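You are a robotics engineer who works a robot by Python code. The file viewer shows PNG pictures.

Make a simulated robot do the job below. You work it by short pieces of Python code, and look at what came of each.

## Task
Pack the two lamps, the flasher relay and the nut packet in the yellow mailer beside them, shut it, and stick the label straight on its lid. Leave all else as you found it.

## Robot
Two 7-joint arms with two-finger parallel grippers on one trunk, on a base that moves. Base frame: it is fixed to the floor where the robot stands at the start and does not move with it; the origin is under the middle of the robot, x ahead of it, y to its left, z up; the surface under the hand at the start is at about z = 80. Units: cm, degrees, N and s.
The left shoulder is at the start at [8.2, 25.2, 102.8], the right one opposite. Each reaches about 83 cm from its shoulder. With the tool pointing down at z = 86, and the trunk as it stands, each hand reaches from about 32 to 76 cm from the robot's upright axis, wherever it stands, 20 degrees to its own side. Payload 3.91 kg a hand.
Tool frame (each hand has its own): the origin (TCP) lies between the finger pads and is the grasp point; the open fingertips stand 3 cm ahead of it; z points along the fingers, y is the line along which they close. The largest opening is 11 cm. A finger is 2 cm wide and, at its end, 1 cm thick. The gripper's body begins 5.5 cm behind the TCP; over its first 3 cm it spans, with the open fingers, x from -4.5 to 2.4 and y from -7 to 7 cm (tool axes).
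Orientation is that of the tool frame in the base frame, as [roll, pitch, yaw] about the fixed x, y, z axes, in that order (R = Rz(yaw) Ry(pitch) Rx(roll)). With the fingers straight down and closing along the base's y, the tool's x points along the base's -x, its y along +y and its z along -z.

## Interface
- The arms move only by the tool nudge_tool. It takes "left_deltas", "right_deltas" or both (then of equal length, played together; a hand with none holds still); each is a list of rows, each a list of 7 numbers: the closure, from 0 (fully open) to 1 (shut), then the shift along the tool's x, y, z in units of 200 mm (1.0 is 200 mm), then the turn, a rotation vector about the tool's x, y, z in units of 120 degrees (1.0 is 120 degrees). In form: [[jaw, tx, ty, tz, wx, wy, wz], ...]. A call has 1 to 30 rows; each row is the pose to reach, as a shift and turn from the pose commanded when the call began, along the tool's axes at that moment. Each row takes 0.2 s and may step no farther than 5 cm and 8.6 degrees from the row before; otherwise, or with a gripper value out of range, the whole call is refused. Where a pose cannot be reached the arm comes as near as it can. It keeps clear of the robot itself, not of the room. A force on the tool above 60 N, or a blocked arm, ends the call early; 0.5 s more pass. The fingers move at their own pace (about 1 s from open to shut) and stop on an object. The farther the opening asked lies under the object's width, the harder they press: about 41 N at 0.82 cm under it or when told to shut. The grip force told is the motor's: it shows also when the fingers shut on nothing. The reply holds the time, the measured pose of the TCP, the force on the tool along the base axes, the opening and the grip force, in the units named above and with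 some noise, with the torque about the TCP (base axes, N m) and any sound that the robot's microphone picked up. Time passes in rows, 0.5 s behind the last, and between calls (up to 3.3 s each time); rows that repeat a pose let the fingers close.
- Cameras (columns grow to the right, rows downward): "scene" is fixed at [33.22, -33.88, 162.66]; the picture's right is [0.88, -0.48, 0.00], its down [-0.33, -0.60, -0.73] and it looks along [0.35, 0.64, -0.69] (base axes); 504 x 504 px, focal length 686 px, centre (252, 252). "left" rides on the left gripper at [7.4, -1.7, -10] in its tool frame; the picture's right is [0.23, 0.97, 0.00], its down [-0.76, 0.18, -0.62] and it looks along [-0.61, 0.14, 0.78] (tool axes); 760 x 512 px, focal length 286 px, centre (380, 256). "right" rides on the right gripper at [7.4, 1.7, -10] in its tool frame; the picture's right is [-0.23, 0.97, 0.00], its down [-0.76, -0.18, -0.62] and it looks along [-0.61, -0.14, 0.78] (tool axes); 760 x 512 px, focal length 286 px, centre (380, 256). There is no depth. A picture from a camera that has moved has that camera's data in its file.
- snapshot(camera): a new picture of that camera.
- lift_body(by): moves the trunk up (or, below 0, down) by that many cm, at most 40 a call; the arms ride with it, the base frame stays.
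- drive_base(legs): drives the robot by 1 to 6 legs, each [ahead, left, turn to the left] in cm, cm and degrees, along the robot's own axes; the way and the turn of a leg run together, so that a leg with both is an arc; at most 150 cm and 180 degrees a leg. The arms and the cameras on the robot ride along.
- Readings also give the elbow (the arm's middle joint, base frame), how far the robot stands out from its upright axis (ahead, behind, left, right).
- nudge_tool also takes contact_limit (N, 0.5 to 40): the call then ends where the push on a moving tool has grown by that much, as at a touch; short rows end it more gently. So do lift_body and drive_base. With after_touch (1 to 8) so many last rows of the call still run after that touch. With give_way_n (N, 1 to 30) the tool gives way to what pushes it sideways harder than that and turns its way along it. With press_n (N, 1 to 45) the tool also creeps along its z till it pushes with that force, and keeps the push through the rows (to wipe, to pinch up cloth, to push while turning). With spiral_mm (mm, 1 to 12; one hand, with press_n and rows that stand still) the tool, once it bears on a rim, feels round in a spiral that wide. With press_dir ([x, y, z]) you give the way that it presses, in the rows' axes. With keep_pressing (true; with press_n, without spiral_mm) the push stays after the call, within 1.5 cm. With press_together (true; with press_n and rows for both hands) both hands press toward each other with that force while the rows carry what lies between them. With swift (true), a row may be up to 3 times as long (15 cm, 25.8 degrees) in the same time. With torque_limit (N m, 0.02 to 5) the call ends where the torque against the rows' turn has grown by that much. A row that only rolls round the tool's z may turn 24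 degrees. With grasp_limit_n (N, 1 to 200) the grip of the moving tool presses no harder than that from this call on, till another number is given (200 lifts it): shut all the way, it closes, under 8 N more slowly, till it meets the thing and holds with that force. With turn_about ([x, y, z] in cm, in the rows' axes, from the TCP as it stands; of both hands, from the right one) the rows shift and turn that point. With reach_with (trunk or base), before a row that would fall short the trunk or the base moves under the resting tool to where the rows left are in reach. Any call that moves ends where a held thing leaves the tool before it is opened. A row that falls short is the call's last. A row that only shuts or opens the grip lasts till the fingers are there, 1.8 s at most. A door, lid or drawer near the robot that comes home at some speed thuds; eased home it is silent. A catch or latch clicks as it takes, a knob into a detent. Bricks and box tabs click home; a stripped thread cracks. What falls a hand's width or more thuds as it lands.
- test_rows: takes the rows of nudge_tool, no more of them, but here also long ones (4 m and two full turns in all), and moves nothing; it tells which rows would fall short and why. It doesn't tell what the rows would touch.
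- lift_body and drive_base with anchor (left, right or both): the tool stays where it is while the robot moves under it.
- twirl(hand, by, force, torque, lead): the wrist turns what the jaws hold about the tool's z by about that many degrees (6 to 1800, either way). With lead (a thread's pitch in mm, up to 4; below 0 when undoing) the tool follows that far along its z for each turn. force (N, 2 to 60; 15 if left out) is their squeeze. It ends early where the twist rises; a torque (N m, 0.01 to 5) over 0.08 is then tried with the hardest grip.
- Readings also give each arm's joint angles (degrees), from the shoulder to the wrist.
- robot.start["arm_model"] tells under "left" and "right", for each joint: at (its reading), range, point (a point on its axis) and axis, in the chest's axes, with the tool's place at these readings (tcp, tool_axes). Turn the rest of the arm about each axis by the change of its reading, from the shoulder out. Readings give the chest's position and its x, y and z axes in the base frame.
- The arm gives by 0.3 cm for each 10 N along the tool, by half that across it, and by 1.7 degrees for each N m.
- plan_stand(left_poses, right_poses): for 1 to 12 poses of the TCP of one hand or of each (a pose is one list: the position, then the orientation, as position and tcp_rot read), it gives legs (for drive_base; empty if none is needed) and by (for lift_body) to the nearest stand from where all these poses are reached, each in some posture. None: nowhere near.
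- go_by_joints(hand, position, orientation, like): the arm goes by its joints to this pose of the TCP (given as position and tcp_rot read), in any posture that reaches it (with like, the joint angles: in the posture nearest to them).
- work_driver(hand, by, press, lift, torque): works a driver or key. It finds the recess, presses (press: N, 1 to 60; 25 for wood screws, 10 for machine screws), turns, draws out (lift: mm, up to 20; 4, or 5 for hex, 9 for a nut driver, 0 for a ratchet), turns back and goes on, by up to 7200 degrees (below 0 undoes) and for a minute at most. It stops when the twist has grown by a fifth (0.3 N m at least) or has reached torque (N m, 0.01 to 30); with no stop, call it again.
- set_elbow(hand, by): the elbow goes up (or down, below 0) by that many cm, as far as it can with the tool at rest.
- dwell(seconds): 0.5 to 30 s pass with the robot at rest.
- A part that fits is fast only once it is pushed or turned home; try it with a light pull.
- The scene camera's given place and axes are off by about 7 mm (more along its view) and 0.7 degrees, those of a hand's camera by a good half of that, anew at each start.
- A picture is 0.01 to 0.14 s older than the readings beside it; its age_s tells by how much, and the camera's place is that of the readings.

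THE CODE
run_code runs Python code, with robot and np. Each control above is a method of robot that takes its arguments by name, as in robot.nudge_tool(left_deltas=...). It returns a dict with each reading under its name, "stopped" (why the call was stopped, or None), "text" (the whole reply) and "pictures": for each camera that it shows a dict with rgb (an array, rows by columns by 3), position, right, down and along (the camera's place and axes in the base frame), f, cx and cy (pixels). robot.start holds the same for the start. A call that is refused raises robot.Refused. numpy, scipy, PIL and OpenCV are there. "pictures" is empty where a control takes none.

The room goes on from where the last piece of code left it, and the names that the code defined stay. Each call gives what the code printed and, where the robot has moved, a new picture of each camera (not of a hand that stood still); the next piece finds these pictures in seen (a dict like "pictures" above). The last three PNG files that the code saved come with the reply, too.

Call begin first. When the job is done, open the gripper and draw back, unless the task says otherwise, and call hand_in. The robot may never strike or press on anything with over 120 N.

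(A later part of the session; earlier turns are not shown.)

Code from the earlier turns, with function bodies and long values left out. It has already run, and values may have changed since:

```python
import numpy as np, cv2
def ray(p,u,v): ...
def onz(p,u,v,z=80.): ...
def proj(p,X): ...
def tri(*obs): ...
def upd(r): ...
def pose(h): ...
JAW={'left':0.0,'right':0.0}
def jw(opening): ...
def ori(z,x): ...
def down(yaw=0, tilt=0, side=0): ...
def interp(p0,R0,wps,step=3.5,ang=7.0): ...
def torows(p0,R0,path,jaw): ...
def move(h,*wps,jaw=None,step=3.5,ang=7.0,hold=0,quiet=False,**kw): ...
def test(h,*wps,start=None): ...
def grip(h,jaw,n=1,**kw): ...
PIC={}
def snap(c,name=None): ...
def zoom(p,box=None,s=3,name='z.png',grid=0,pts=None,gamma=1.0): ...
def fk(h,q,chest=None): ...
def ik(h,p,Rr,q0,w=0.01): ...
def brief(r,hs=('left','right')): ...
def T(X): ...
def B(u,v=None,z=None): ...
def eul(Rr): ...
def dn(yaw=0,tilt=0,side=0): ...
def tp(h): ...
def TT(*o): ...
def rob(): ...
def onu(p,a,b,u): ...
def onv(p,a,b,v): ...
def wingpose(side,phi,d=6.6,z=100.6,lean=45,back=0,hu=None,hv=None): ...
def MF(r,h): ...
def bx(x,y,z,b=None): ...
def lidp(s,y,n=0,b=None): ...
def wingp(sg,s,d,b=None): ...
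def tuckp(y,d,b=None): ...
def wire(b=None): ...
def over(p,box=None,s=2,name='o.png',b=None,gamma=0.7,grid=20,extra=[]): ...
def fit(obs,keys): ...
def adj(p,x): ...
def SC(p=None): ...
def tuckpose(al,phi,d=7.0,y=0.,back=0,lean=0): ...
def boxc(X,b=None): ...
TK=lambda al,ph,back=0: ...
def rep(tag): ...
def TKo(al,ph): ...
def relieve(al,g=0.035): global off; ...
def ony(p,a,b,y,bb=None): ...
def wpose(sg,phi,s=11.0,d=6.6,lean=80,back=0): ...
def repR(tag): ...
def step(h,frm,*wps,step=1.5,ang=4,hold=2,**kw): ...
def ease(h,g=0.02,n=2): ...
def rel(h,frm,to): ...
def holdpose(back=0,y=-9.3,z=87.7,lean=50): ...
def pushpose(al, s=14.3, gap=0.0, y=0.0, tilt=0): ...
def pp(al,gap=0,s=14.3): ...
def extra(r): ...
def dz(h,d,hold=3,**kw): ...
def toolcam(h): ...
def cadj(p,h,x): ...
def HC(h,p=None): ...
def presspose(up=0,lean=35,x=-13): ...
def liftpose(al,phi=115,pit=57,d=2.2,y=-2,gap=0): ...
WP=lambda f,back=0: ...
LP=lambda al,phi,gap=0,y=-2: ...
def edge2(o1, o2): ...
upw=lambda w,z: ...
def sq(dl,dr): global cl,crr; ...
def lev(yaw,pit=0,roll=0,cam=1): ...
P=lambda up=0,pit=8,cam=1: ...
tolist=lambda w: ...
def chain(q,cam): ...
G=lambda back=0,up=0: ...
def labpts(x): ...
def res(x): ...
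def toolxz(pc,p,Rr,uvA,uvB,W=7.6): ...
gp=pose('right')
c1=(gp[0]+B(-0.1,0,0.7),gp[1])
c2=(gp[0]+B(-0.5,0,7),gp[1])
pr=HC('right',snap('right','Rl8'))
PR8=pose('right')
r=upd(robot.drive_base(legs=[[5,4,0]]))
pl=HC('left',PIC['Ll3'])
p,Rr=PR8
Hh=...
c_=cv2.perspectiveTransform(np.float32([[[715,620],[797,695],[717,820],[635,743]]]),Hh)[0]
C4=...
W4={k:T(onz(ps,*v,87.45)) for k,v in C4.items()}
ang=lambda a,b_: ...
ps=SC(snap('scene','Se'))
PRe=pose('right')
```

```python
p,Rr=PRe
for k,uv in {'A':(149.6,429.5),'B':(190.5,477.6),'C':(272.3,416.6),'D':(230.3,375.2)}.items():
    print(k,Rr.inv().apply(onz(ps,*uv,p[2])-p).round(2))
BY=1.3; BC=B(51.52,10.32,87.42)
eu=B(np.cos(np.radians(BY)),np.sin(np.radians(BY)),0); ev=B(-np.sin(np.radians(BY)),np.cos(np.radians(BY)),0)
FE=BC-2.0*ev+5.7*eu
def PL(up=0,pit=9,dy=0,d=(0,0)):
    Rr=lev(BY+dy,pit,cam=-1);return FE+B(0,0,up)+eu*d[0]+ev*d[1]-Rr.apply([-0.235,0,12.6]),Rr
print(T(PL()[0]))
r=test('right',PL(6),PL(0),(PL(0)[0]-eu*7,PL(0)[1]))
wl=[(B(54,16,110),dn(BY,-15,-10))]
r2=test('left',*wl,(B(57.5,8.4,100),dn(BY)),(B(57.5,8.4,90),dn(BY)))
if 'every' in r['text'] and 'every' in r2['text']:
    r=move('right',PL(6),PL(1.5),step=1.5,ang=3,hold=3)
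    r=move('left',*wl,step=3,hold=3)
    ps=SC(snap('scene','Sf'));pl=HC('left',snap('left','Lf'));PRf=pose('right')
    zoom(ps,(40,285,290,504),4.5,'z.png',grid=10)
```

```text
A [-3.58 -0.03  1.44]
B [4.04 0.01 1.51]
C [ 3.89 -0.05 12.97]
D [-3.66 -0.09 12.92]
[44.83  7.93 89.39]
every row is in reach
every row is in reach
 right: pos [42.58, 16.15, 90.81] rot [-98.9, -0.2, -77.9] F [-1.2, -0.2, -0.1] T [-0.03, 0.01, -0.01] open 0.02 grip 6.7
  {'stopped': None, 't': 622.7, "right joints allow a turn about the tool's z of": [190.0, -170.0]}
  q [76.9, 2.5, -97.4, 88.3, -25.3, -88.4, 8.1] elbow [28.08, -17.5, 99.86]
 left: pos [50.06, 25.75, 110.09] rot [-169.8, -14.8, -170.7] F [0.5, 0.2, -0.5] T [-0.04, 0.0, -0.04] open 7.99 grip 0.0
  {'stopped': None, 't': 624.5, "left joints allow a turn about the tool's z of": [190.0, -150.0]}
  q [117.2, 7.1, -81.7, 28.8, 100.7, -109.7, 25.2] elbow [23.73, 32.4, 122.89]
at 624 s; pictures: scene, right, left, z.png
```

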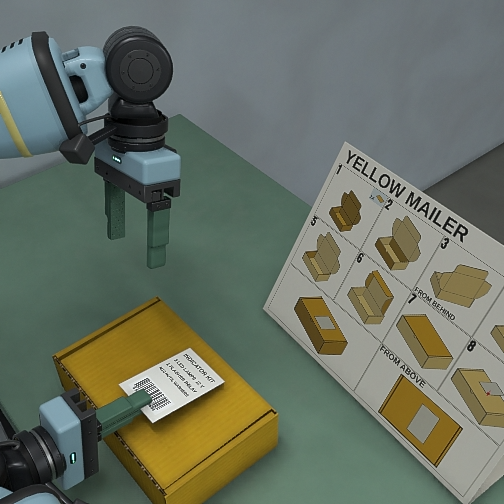

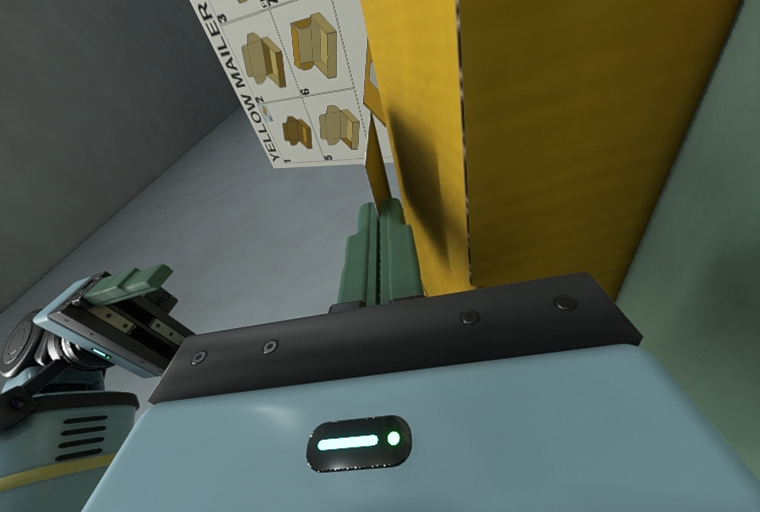

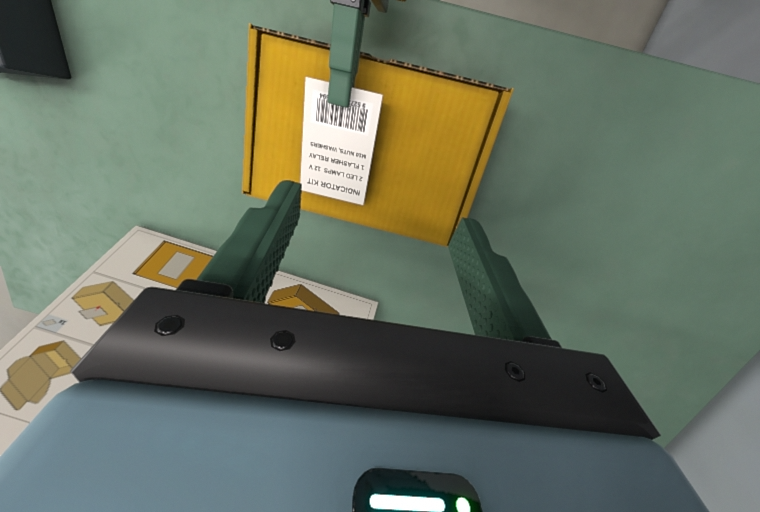

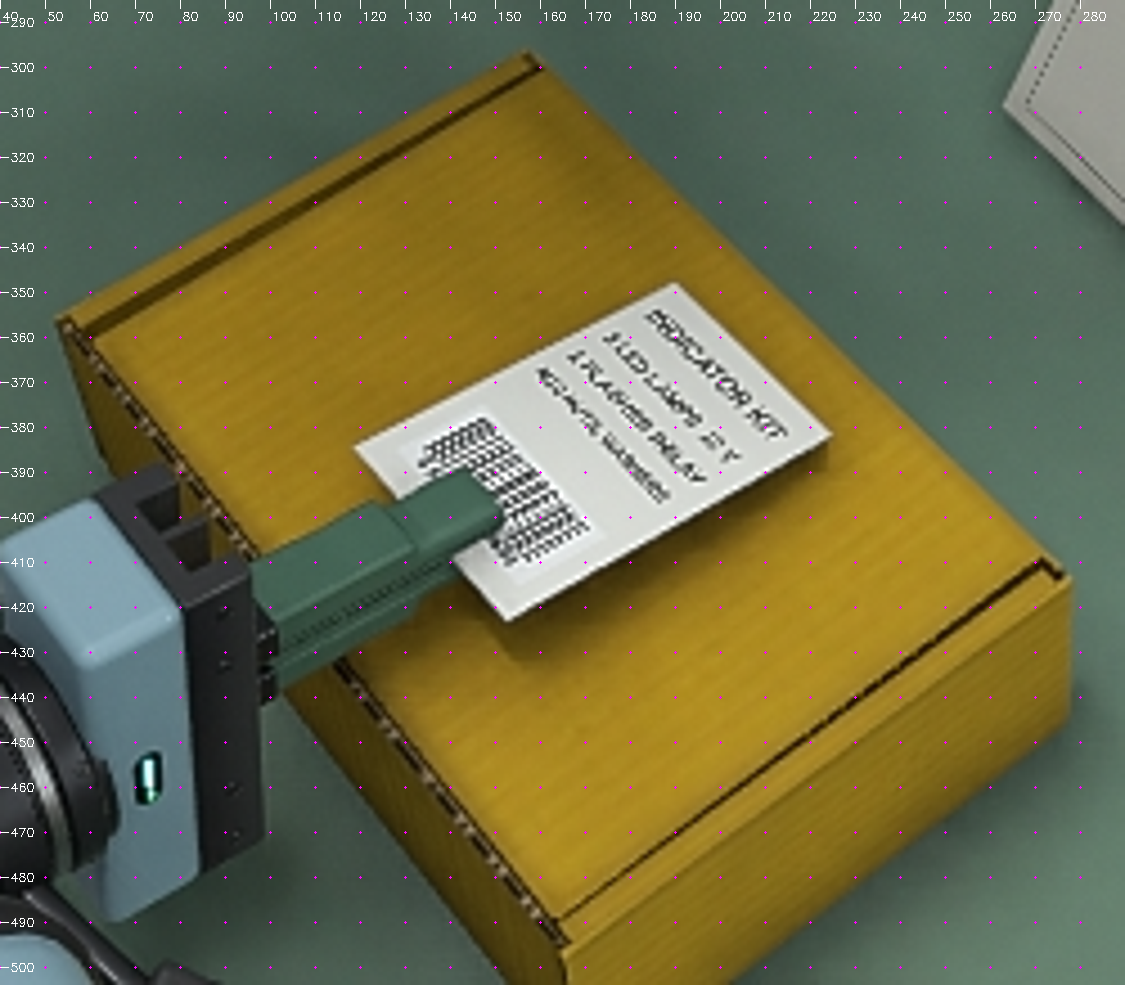

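```python
from scipy.ndimage import map_coordinates
def edgefit(p,a,b_,ch,w=3,n=40,skip=None,sign=0):
    # subpixel edge near the pixel segment a-b in feature image ch
    a=np.array(a,float);b_=np.array(b_,float);d=(b_-a)/np.linalg.norm(b_-a);nn=np.array([-d[1],d[0]])
    ts=np.arange(-w,w+0.01,0.25);out=[]
    for f in np.linspace(0.06,0.94,n):
        if skip and any(s0<f<s1 for s0,s1 in skip): continue
        c=a+(b_-a)*f;q=c+ts[:,None]*nn
        v=map_coordinates(ch,[q[:,1]-0.5,q[:,0]-0.5],order=1);g=np.abs(np.gradient(v))**2
        out.append(c+nn*(g@ts/g.sum()))
    out=np.array(out)
    for it in range(2):
        m=out.mean(0);U=np.linalg.svd(out-m)[2];e=np.abs((out-m)@U[1]);keep=e<max(0.3,2*np.median(e));out=out[keep]
    m=out.mean(0);U=np.linalg.svd(out-m)[2];return m,U[0]
def inter(l1,l2):
    t=np.linalg.solve(np.c_[l1[1],-l2[1]],l2[0]-l1[0]);return l1[0]+t[0]*l1[1]
def quad(p,cs,ch,skips={},w=3):
    for it in range(2):
        Ls=[edgefit(p,cs[i],cs[(i+1)%4],ch,w=w,skip=skips.get(i)) for i in range(4)]
        cs=[inter(Ls[i-1],Ls[i]) for i in range(4)]
    return np.array(cs)
def blue(p): return p['rgb'][...,2].astype(float)
def yel(p): im=p['rgb'].astype(float);return (im[...,0]-im[...,2])/(im.sum(2)+20)
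def onpl(p,uv,o,n):
    a,d=ray(p,*uv);return a+d*((o-a)@n)/(d@n)
def rect(W):
    # W: A(near left),B(near right),C(far right),D(far left) in T
    return dict(c=W.mean(0).round(2),yaw=np.round([ang(W[0],W[3]),ang(W[1],W[2]),ang(W[1],W[0])-90,ang(W[2],W[3])-90],2),size=np.round([np.linalg.norm(W[0]-W[1]),np.linalg.norm(W[2]-W[3]),np.linalg.norm(W[0]-W[3]),np.linalg.norm(W[1]-W[2])],2))
p,Rr=PRf;nrm=Rr.apply([0,1,0])
cs=quad(ps,[(118.3,384.5),(152.5,423.3),(225,381.5),(190,347.6)],blue(ps),{0:[(0.15,0.75)]})
print('scene label',rect(np.array([T(onpl(ps,c,p,nrm)) for c in cs])))
cl_=quad(pl,[(383,94),(305,77),(302,191),(364,205)],blue(pl),{0:[(0.3,0.8)],1:[(0.85,1)]})
print('left label',rect(np.array([T(onpl(pl,c,p,nrm)) for c in cl_])))
print('kin',rect(np.array([T(p+Rr.apply(x)) for x in [(-4.07,0,1.2),(3.6,0,1.2),(3.6,0,12.6),(-4.07,0,12.6)]])))
def ledge(p,a,b_,ch,z=87.42,**kw):
    m,d=edgefit(p,a,b_,ch,**kw);X=[T(onz(p,*(m+d*t),z)) for t in(-30,30)];a_=ang(*X);return round((a_+45)%90-45,2),np.mean(X,0).round(2)
print('scene back',ledge(ps,(162,300),(271,407),yel(ps)),'left side',ledge(ps,(52,356),(157,296),yel(ps)))
print('left back',ledge(pl,(250,194),(447,245),yel(pl),skip=[(0.05,0.65)]),'right side',ledge(pl,(250,25),(243,193),yel(pl)))
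zoom(pl,(230,10,530,260),4,'z.png',grid=10)
```

```text
scene label {'c': array([51.98,  7.89, 89.72]), 'yaw': array([1.84, 1.9 , 1.76, 1.76]), 'size': array([ 7.69,  7.67, 11.51, 11.51])}
left label {'c': array([51.78,  8.3 , 89.75]), 'yaw': array([1.33, 1.24, 1.31, 1.29]), 'size': array([ 7.64,  7.66, 11.43, 11.43])}
kin {'c': array([51.69,  8.15, 89.76]), 'yaw': array([1.17, 1.17, 1.2 , 1.2 ]), 'size': array([ 7.67,  7.67, 11.4 , 11.4 ])}
scene back (np.float64(1.08), array([60.42,  9.87, 87.42])) left side (np.float64(1.15), array([50.95, 24.13, 87.42]))
left back (np.float64(0.59), array([60.03, 18.34, 87.42])) right side (np.float64(0.52), array([50.69, -3.19, 87.42]))
at 624 s; pictures: z.png
```

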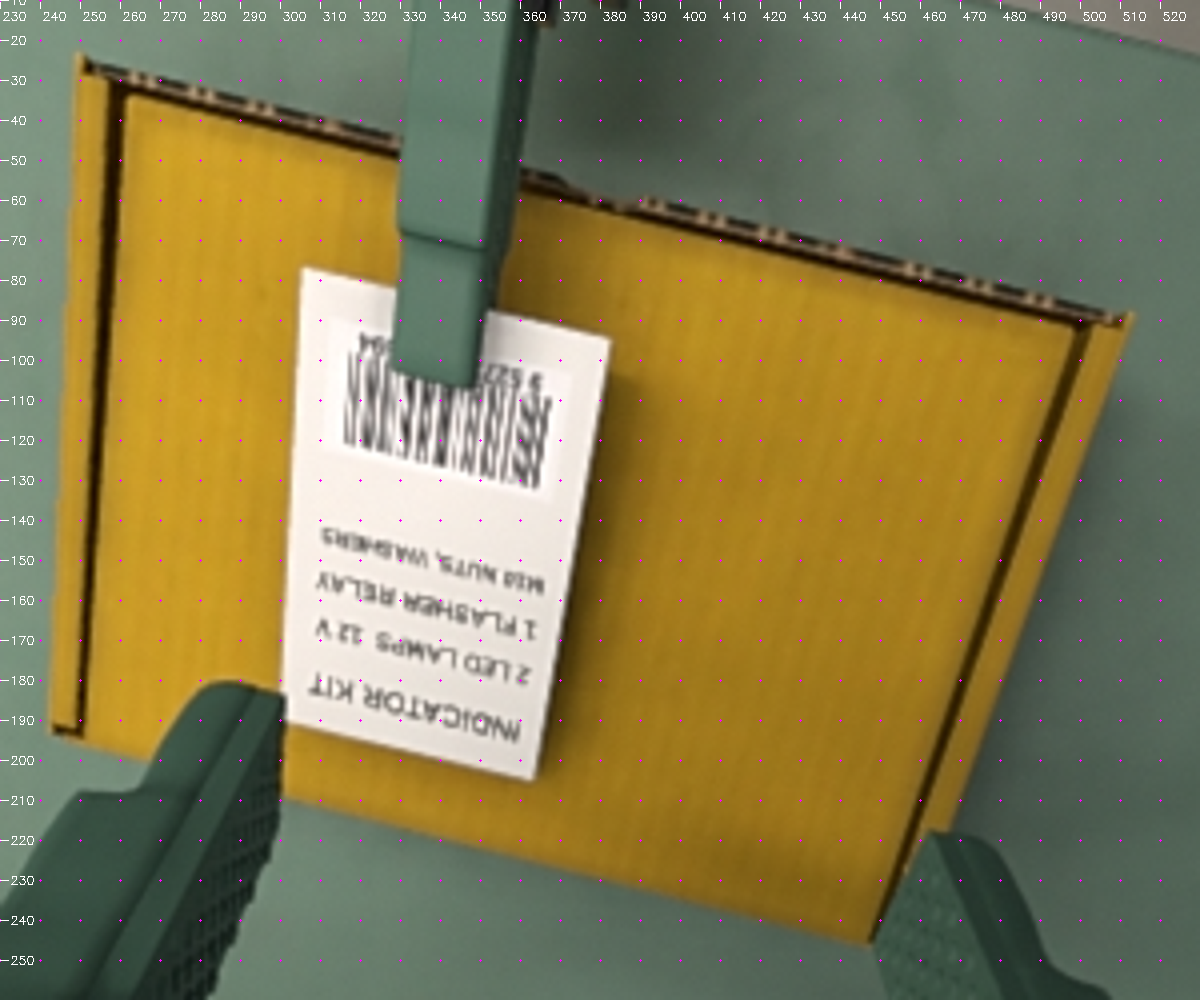

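```python
PQ=lambda up: PL(up,9,-0.7,(-0.35,0.3))
cr=PL(1.5)
r=step('right',cr,PQ(1.2),PQ(0.35),step=0.3,ang=1,hold=4); cr=PQ(0.35)
brief(r,('right',)); print(T(cr[0]),tp('right'))
def labmeas():
    p,Rr=pose('right');nrm=Rr.apply([0,1,0]);ps=SC();pl=HC('left')
    K=[p+Rr.apply(x) for x in [(-4.07,0,1.2),(3.6,0,1.2),(3.6,0,12.6),(-4.07,0,12.6)]]
    cs=quad(ps,[proj(ps,k)+[1,0] for k in K],blue(ps),{0:[(0.15,0.75)]},w=4)
    print('scene label',rect(np.array([T(onpl(ps,c,p,nrm)) for c in cs])))
    c2=quad(pl,[proj(pl,k) for k in K],blue(pl),{0:[(0.3,0.8)],1:[(0.8,1)]},w=4)
    print('left label',rect(np.array([T(onpl(pl,c,p,nrm)) for c in c2])))
    return ps,pl
ps,pl=labmeas()
zoom(HC('right'),(340,90,450,250),6.5,'z2.png',grid=10,gamma=0.6)
zoom(ps,(110,340,240,440),8,'z.png',grid=10)
```

```text
right: pos [42.05, 16.5, 89.74] rot [-99.0, -0.2, -78.4] F [0.7, 0.6, 0.0] T [0.02, -0.01, 0.03] open 0.02 grip 6.9
  {'stopped': None, 't': 626.5, "right joints allow a turn about the tool's z of": [190.0, -160.0]}
  q [76.3, 1.3, -98.8, 86.3, -25.6, -88.9, 9.8] elbow [27.74, -17.49, 99.71]
[44.47  8.38 89.74] [44.41  8.25 89.74]
scene label {'c': array([51.54,  8.22, 88.61]), 'yaw': array([1.4 , 1.48, 1.21, 1.33]), 'size': array([ 7.68,  7.66, 11.5 , 11.51])}
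left label {'c': array([51.35,  8.66, 88.64]), 'yaw': array([0.74, 0.68, 0.81, 0.77]), 'size': array([ 7.64,  7.65, 11.43, 11.43])}
at 627 s; pictures: scene, right, z2.png, z.png
```

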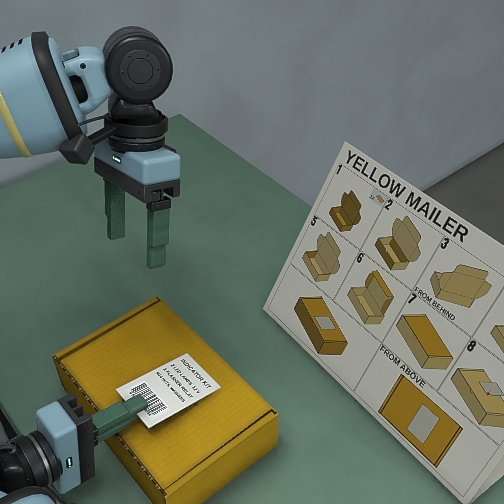

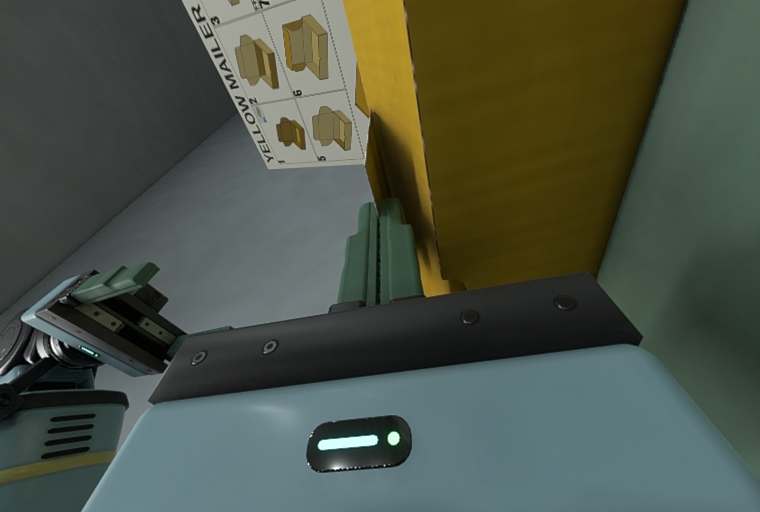

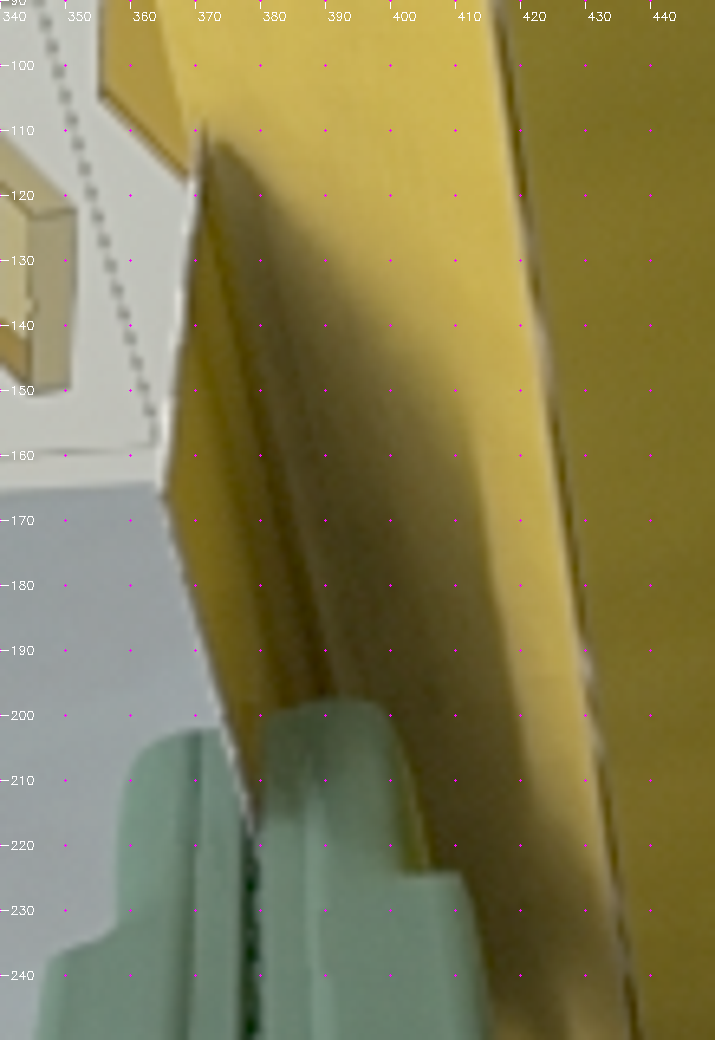

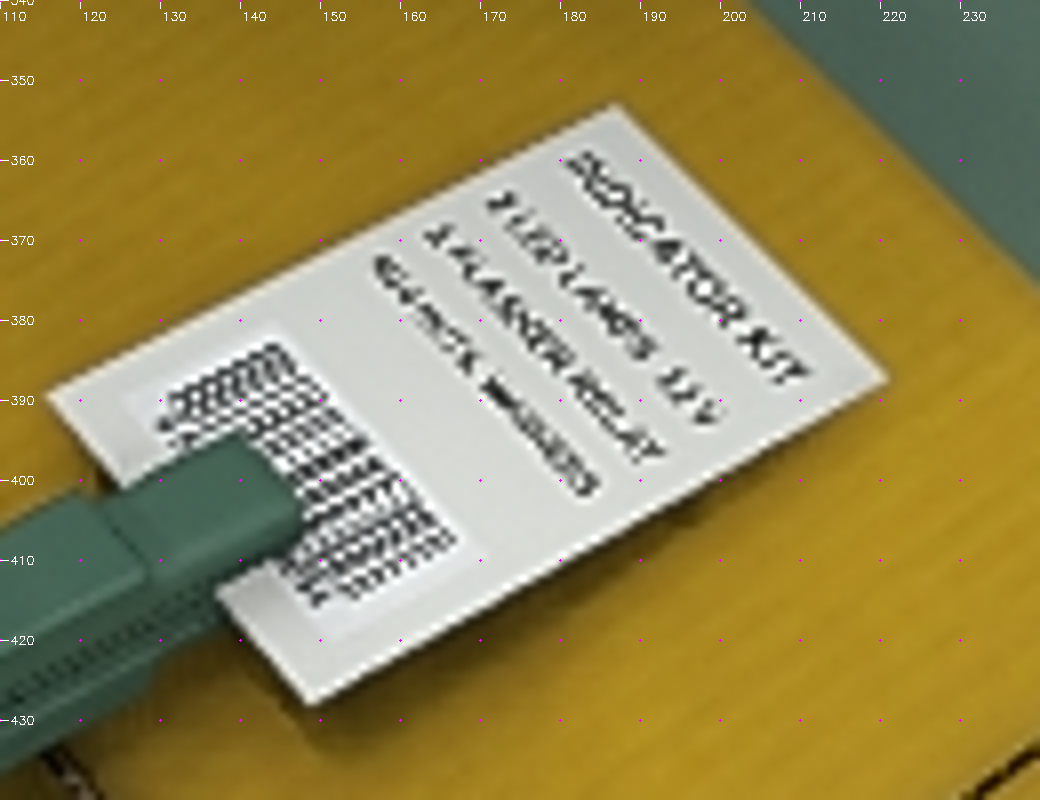

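```python
c2=PL(0.03,9,-0.85,(-0.35,0.3))
r=step('right',cr,c2,step=0.12,ang=1,hold=4,contact_limit=3); cr=c2
brief(r,('right',)); print(tp('right'),extra(r))
ps,pl=labmeas()
zoom(HC('right'),(340,90,450,250),6.5,'z2.png',grid=10,gamma=0.6)
RV=dn(0.6)
PIN=B(57.0,8.72,90.4)
r=move('left',(PIN+B(0,0,10),RV),(PIN+B(0,0,1.2),RV),jaw=jw(3.6),step=2,hold=3)
print(tp('left'),tp('right'))
zoom(HC('left'),(220,40,560,300),3,'z.png',grid=20)
```

```text
right: pos [42.17, 16.67, 89.32] rot [-98.6, -0.2, -78.8] F [0.3, -0.1, 0.8] T [0.06, -0.13, 0.01] open 0.03 grip 7.3
  {'stopped': None, 't': 628.1, "right joints allow a turn about the tool's z of": [190.0, -160.0]}
  q [75.9, 0.7, -98.9, 85.1, -26.1, -88.9, 10.3] elbow [27.28, -16.58, 99.6]
[44.56  8.4  89.32] []
scene label {'c': array([51.68,  8.43, 88.24]), 'yaw': array([1.74, 1.94, 0.65, 0.64]), 'size': array([ 7.72,  7.68, 11.66, 11.66])}
left label {'c': array([51.44,  8.7 , 88.28]), 'yaw': array([ 0.16, -0.12,  0.39,  0.33]), 'size': array([ 7.66,  7.71, 11.54, 11.54])}
 left: pos [54.19, 19.41, 91.71] rot [-179.7, -0.2, -168.4] F [0.3, 0.2, 0.5] T [0.0, 0.03, -0.03] open 3.87 grip 0.1
  {'stopped': None, 't': 631.2, "left joints allow a turn about the tool's z of": [200.0, -140.0]}
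  q [103.1, -1.8, -90.9, 29.3, 87.1, -83.0, 31.8] elbow [24.59, 27.33, 114.48]
[56.88  8.81 91.71] [44.55  8.41 89.33]
at 631 s; pictures: scene, right, left, z2.png, z.png
```

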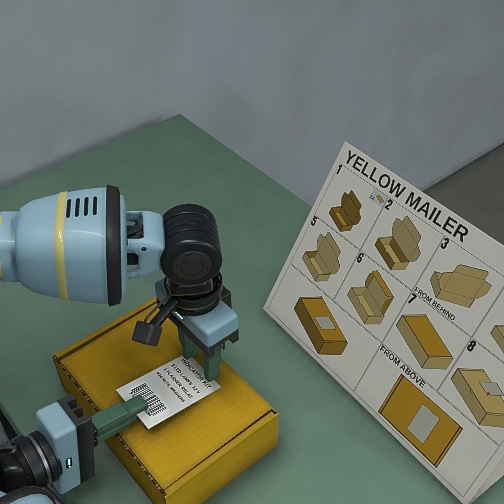

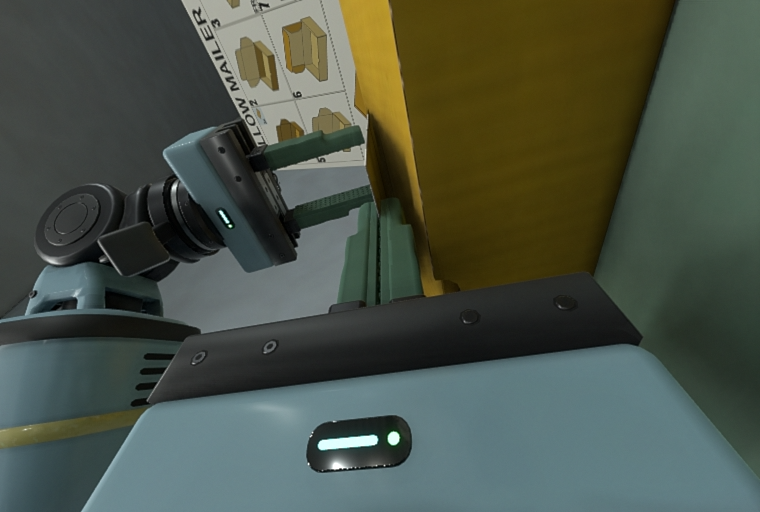

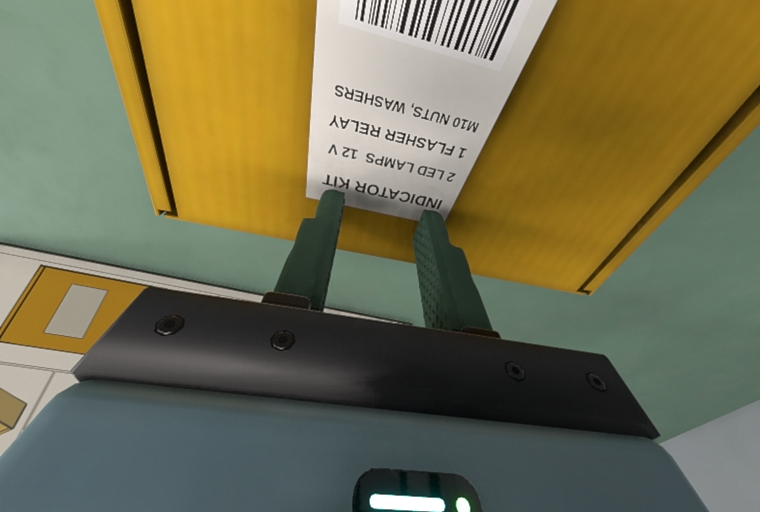

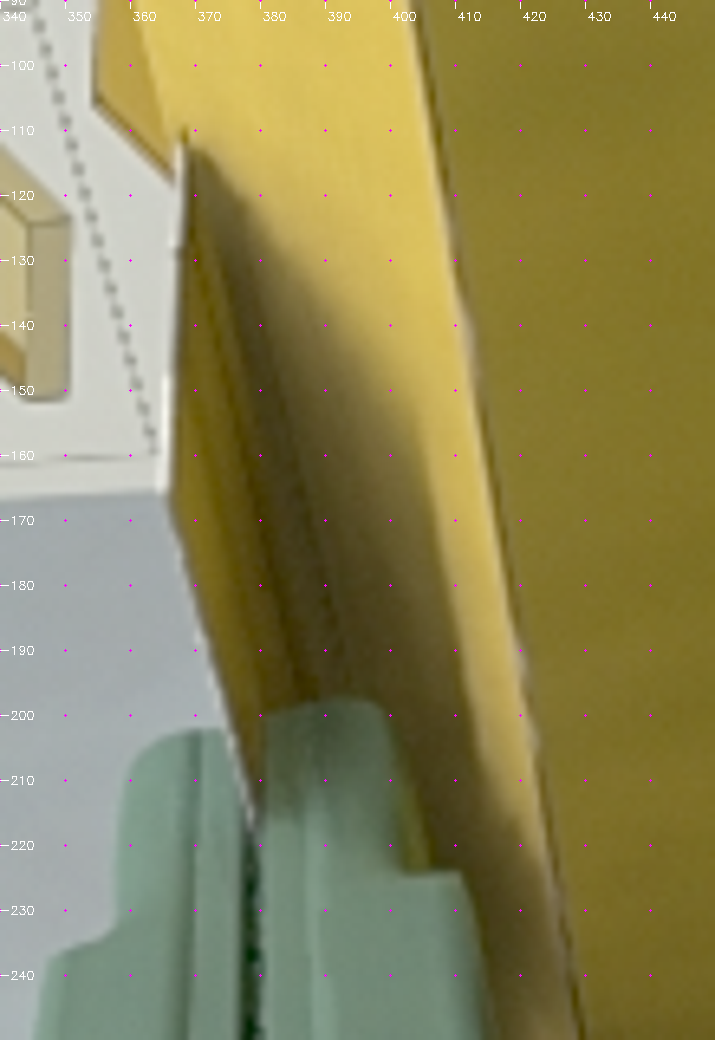

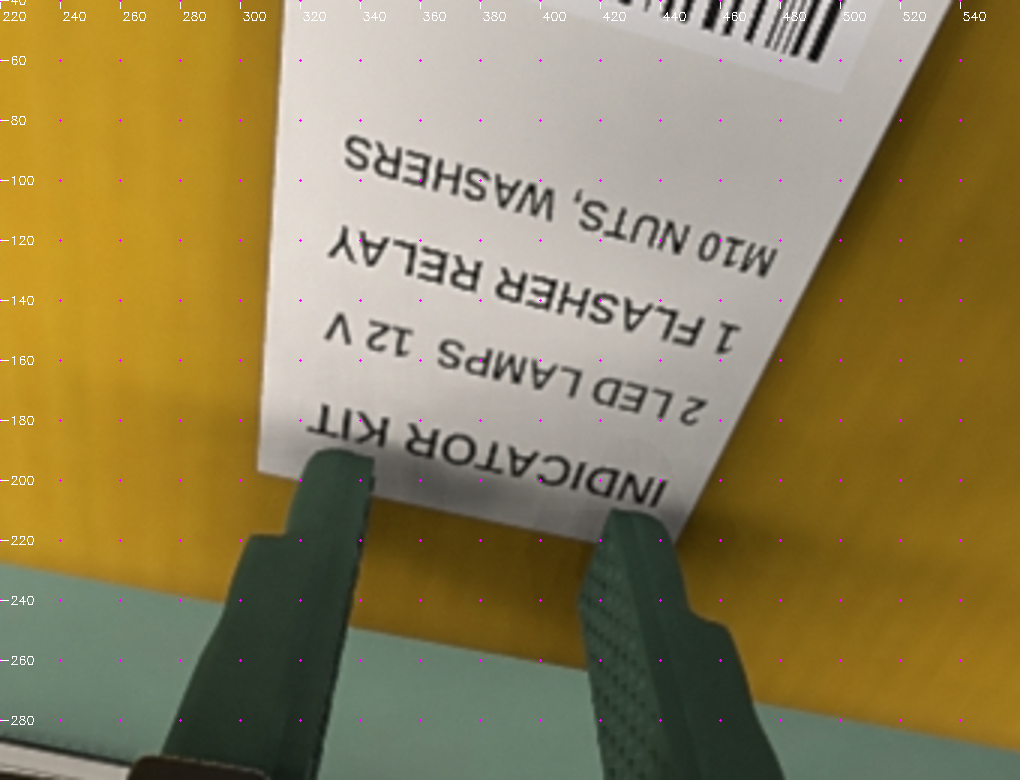

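```python
p,Rr=pose('left')
r=step('left',(PIN+B(0,0,1.2),RV),(PIN+B(0,0,0.1),RV),step=0.12,hold=2,contact_limit=2.5)
brief(r,('left','right')); print(tp('left'),extra(r))
r=upd(robot.nudge_tool(left_deltas=[[JAW['left'],0,0,0,0,0,0]]*6,press_n=5,keep_pressing=True))
brief(r,('left','right')); print(tp('left'),extra(r))
zoom(HC('right'),(300,90,450,250),6,'z2.png',grid=10,gamma=0.6)
```

```text
left: pos [54.18, 19.36, 90.98] rot [-179.8, -0.2, -168.4] F [-0.9, 0.1, 0.8] T [0.03, -0.01, -0.01] open 3.54 grip 0.0
 right: pos [42.15, 16.68, 89.37] rot [-98.7, -0.3, -78.9] F [-0.8, -0.2, 0.3] T [0.06, -0.11, 0.02] open 0.03 grip 7.6
  {'stopped': "stopped in row 9 (left hand): the force on the tool changed by as much as was asked; the commanded pose now lies on the row's line, as far along as the tool got", 't': 633.5, "left joints allow a turn about the tool's z of": [200.0, -140.0], 'stopped in row 9 (left hand)': "the force on the tool changed by as much as was asked; the commanded pose now lies on the row's line, as far along as the tool got"}
  q [102.5, -2.9, -90.8, 27.2, 86.7, -82.4, 30.8] elbow [24.54, 26.91, 114.22]
  q [75.8, 0.6, -98.8, 85.1, -26.1, -89.0, 10.2] elbow [27.13, -16.99, 99.17]
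[56.86  8.77 90.98] ["stopped in row 9 (left hand): the force on the tool changed by as much as was asked; the commanded pose now lies on the row's line, as far along as the tool got"]
 left: pos [54.19, 19.35, 90.96] rot [-179.8, -0.2, -168.4] F [0.1, 0.8, 4.1] T [0.06, 0.05, 0.04] open 3.54 grip 0.1
 right: pos [42.15, 16.67, 89.36] rot [-98.7, -0.3, -78.9] F [0.0, -0.1, 0.0] T [0.02, -0.1, -0.01] open 0.03 grip 6.8
  {'stopped': None, 't': 634.9, "left joints allow a turn about the tool's z of": [200.0, -140.0]}
  q [102.4, -3.2, -90.7, 26.6, 86.7, -82.5, 30.5] elbow [24.45, 26.47, 113.95]
  q [75.8, 0.6, -98.8, 85.1, -26.1, -89.0, 10.2] elbow [27.13, -16.99, 99.17]
[56.87  8.75 90.96] []
at 635 s; pictures: scene, left, z2.png
```

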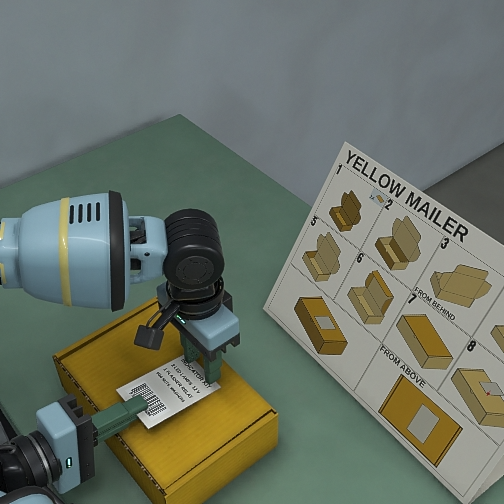

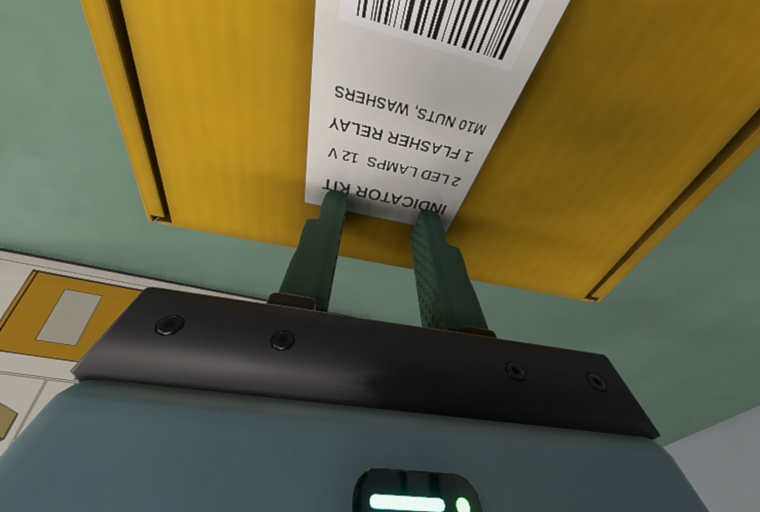

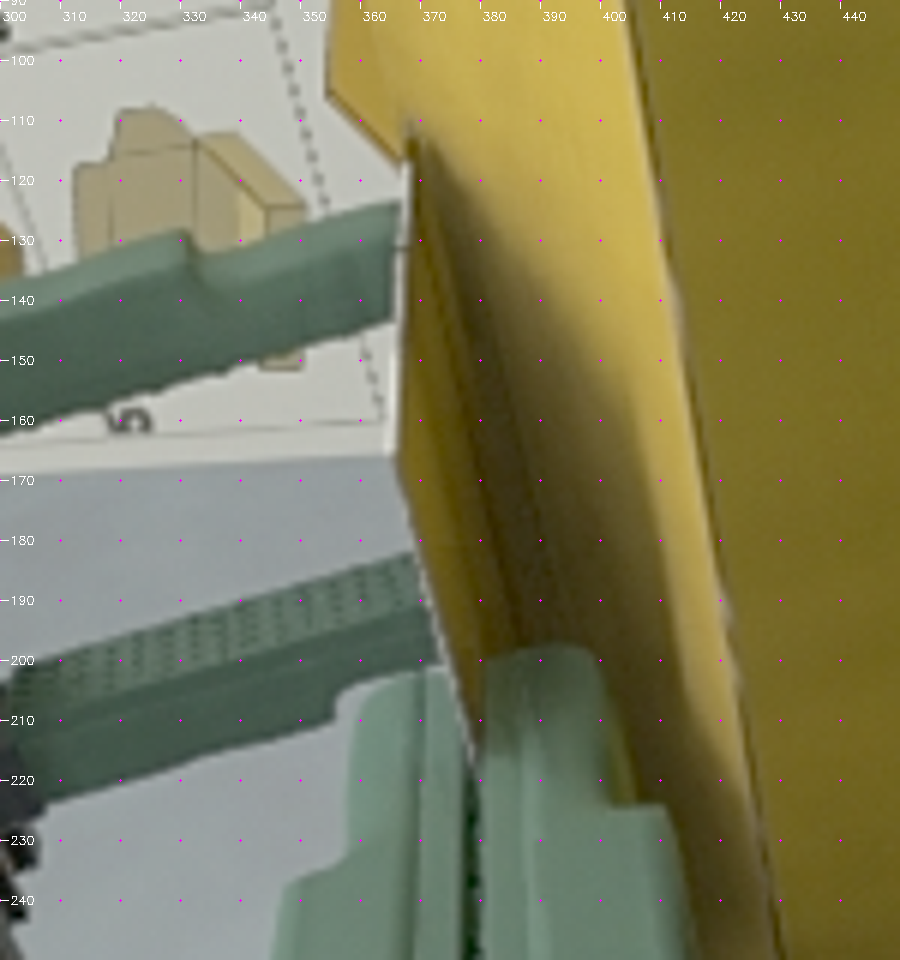

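```python
p,Rr=pose('right')
JAW['right']=jw(0.6)
c1=(p+B(0,0,0.2),Rr)
r=step('right',(p,Rr),c1,step=0.1,hold=4)
brief(r,('right','left')); print(extra(r))
zoom(HC('right'),(300,90,450,250),5,'z2.png',grid=10,gamma=0.6)
c2=(c1[0]-eu*3.0+B(0,0,0.15),Rr)
r=step('right',c1,c2,step=0.25,hold=3,contact_limit=4)
brief(r,('right','left')); print(extra(r)); print(tp('left'),tp('right'))
zoom(HC('right'),(300,90,450,250),5,'z3.png',grid=10,gamma=0.6)
zoom(SC(),(100,330,250,450),7,'z.png',grid=10)
```

```text
right: pos [42.19, 16.7, 89.69] rot [-98.7, -0.3, -78.9] F [1.1, 0.4, -0.6] T [-0.03, 0.0, -0.01] open 0.61 grip 0.3
 left: pos [54.19, 19.35, 90.94] rot [-179.8, -0.2, -168.4] F [0.9, 0.3, 3.9] T [0.07, 0.05, -0.01] open 3.54 grip 0.1
  {'stopped': None, 't': 636.6, "right joints allow a turn about the tool's z of": [190.0, -160.0]}
  q [75.9, 0.8, -98.8, 85.3, -26.0, -89.0, 10.1] elbow [27.34, -16.74, 99.57]
  q [102.4, -3.2, -90.6, 26.7, 86.6, -82.5, 30.5] elbow [24.45, 26.47, 113.95]
[]
 right: pos [39.14, 16.02, 89.81] rot [-98.7, -0.3, -78.9] F [0.1, 0.5, 0.6] T [0.0, 0.04, -0.01] open 0.63 grip 0.0
 left: pos [54.07, 19.33, 90.69] rot [-179.9, -0.2, -168.3] F [-1.9, -0.1, 4.4] T [0.09, 0.05, 0.02] open 3.54 grip 0.2
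  {'stopped': None, 't': 640.0, "right joints allow a turn about the tool's z of": [190.0, -160.0]}
  q [74.2, 1.3, -99.6, 90.4, -27.8, -93.8, 8.7] elbow [27.18, -17.23, 98.89]
  q [102.2, -3.7, -90.6, 25.7, 86.5, -82.4, 30.1] elbow [24.75, 26.2, 114.21]
[]
[56.75  8.76 90.69] [41.46  8.33 89.81]
at 640 s; pictures: scene, right, z2.png, z3.png, z.png
```

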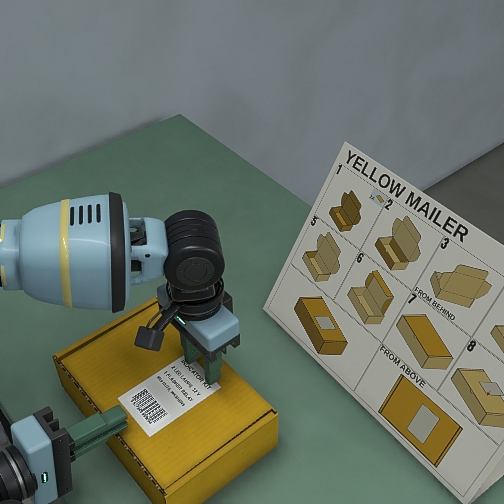

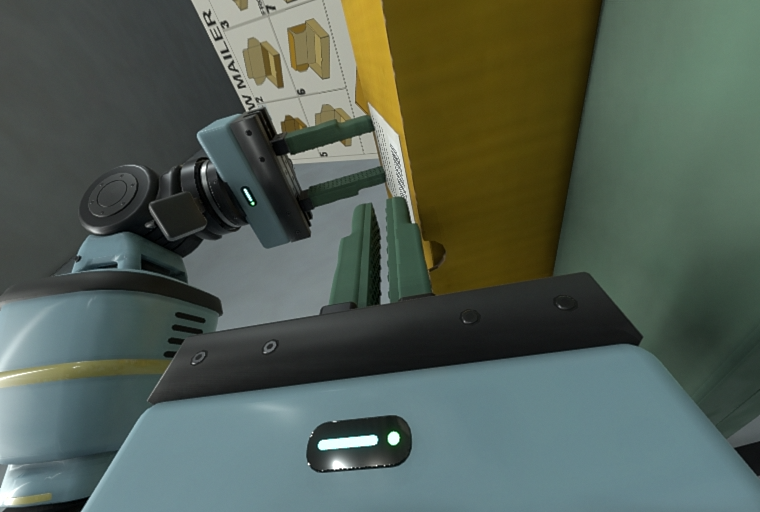

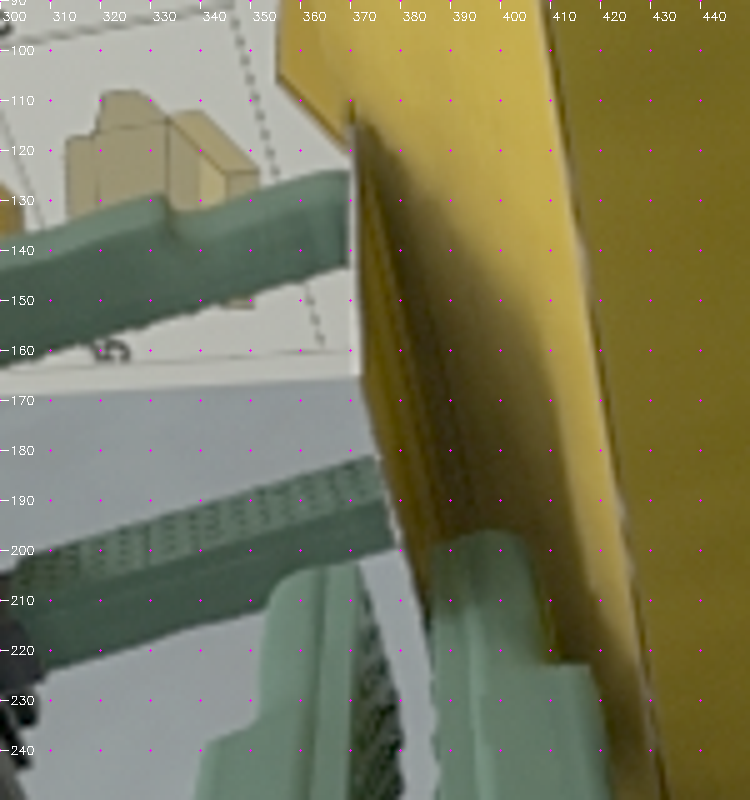

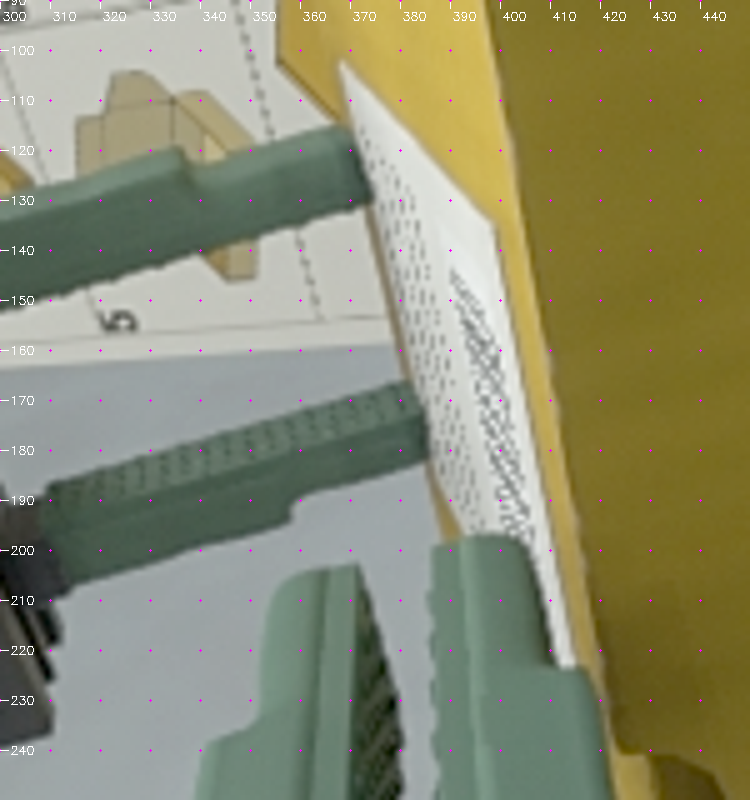

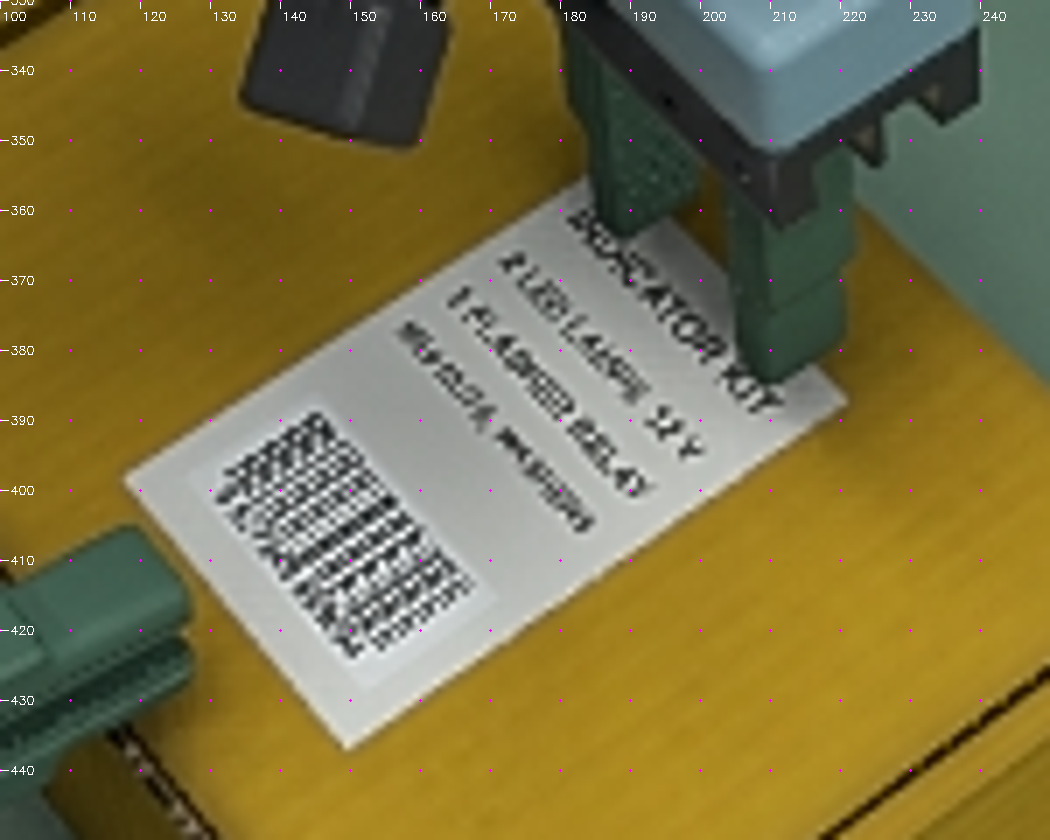

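```python
p,Rr=pose('right')
r=move('right',(p-eu*3+B(0,0,1.5),Rr),(B(38,0,97),Rr),(B(39,-16,100),lev(0,15,cam=-1)),step=2.5,hold=1,quiet=True)
def presson(u,v,jaw=None,n=10,first=False):
    if not first:
        move('left',(B(u,v,91.6),RV),jaw=jaw,step=1.2,hold=2 if jaw is None else 5,quiet=True)
        step('left',(B(u,v,91.6),RV),(B(u,v,90.0),RV),step=0.15,hold=2,contact_limit=2.5)
    r=upd(robot.nudge_tool(left_deltas=[[JAW['left'],0,0,0,0,0,0]]*10,press_n=n))
    print(tp('left'),r.get('left_mean force'),r['left_contact_force'],r['stopped'],[e for e in extra(r)])
    p,Rr=pose('left');step('left',(p,Rr),(B(*T(p)[:2],91.9),Rr),step=0.3,hold=1)
presson(0,0,first=True)
for u in (54.2,51.3): presson(u,8.7)
```

```text
[56.75  8.74 90.68] [-1.1, 1.65, 9.73] [-1.8, 2.0, 11.5] None []
[54.36  8.82 90.64] [-1.69, 0.64, 9.57] [-1.6, 0.6, 9.4] None []
[51.14  8.7  90.56] [0.07, 0.48, 9.19] [-0.1, 0.1, 10.2] None []
at 660 s; pictures: scene, right, left
```

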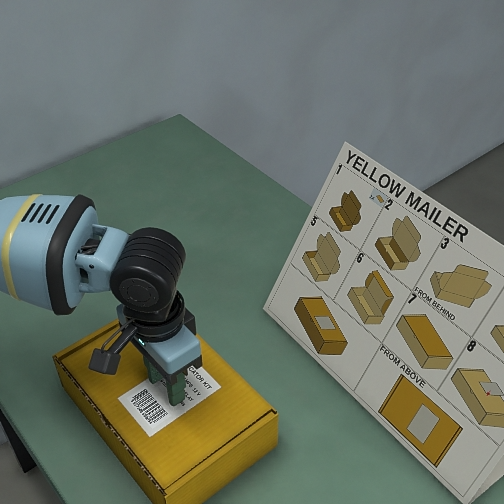

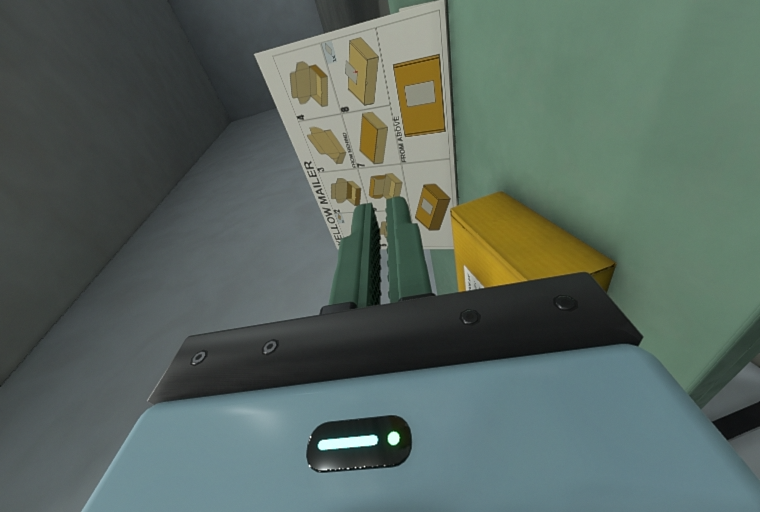

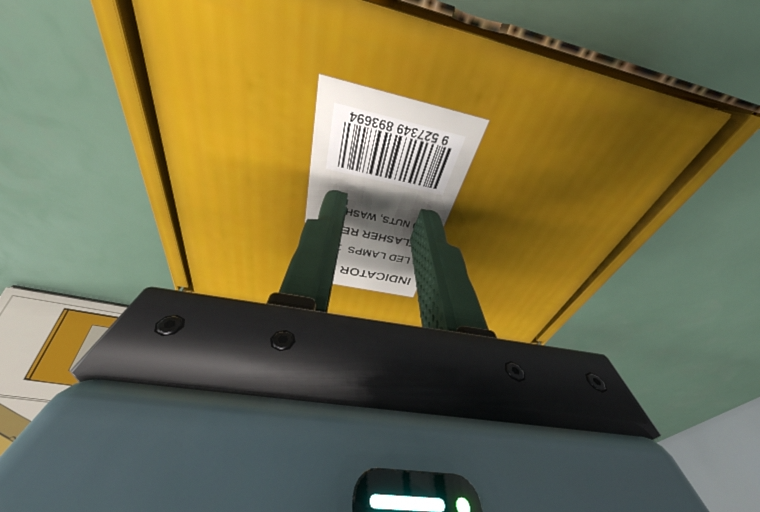

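```python
for u in (48.9,46.8): presson(u,8.67)
presson(46.7,8.67,jaw=jw(5.2))
presson(51.3,8.7); presson(55.9,8.74)
presson(55.6,8.74,jaw=jw(0.4))
presson(51.3,8.7,n=12); presson(47.0,8.67)
r=move('left',(B(48,10,100),RV),(B(52,12,108),dn(0.6,-12,0)),jaw=jw(9),step=2.5,hold=4)
```

```text
[48.95  8.61 90.54] [-2.08, 1.03, 9.31] [-2.5, 1.4, 9.2] None []
[46.62  8.64 90.43] [-1.87, 1.36, 9.32] [-2.3, 1.4, 9.9] None []
[46.78  8.79 90.6 ] [-1.64, 1.13, 9.64] [-1.4, 1.3, 9.6] None []
[51.3   8.74 90.7 ] [-0.05, 0.46, 9.27] [0.6, 0.6, 9.9] None []
[55.99  8.81 90.72] [-1.71, 0.57, 9.3] [-1.8, 1.7, 8.8] None []
[55.63  8.69 90.64] [-1.72, 0.61, 9.26] [-1.5, 1.2, 10.2] None []
[51.46  8.88 90.6 ] [-1.73, 1.01, 11.38] [-2.0, 2.0, 12.1] None []
[47.03  8.57 90.5 ] [-1.8, 1.22, 9.51] [-2.3, 1.4, 9.9] None []
 left: pos [48.94, 21.62, 107.87] rot [-179.9, -12.2, -168.8] F [-0.1, 0.7, -0.5] T [0.02, -0.02, 0.0] open 9.0 grip 0.1
  {'stopped': None, 't': 718.6, "left joints allow a turn about the tool's z of": [210.0, -130.0]}
  q [112.5, 6.7, -74.5, 43.4, 87.3, -111.5, 38.0] elbow [24.46, 32.36, 120.54]
at 719 s; pictures: scene, left
```

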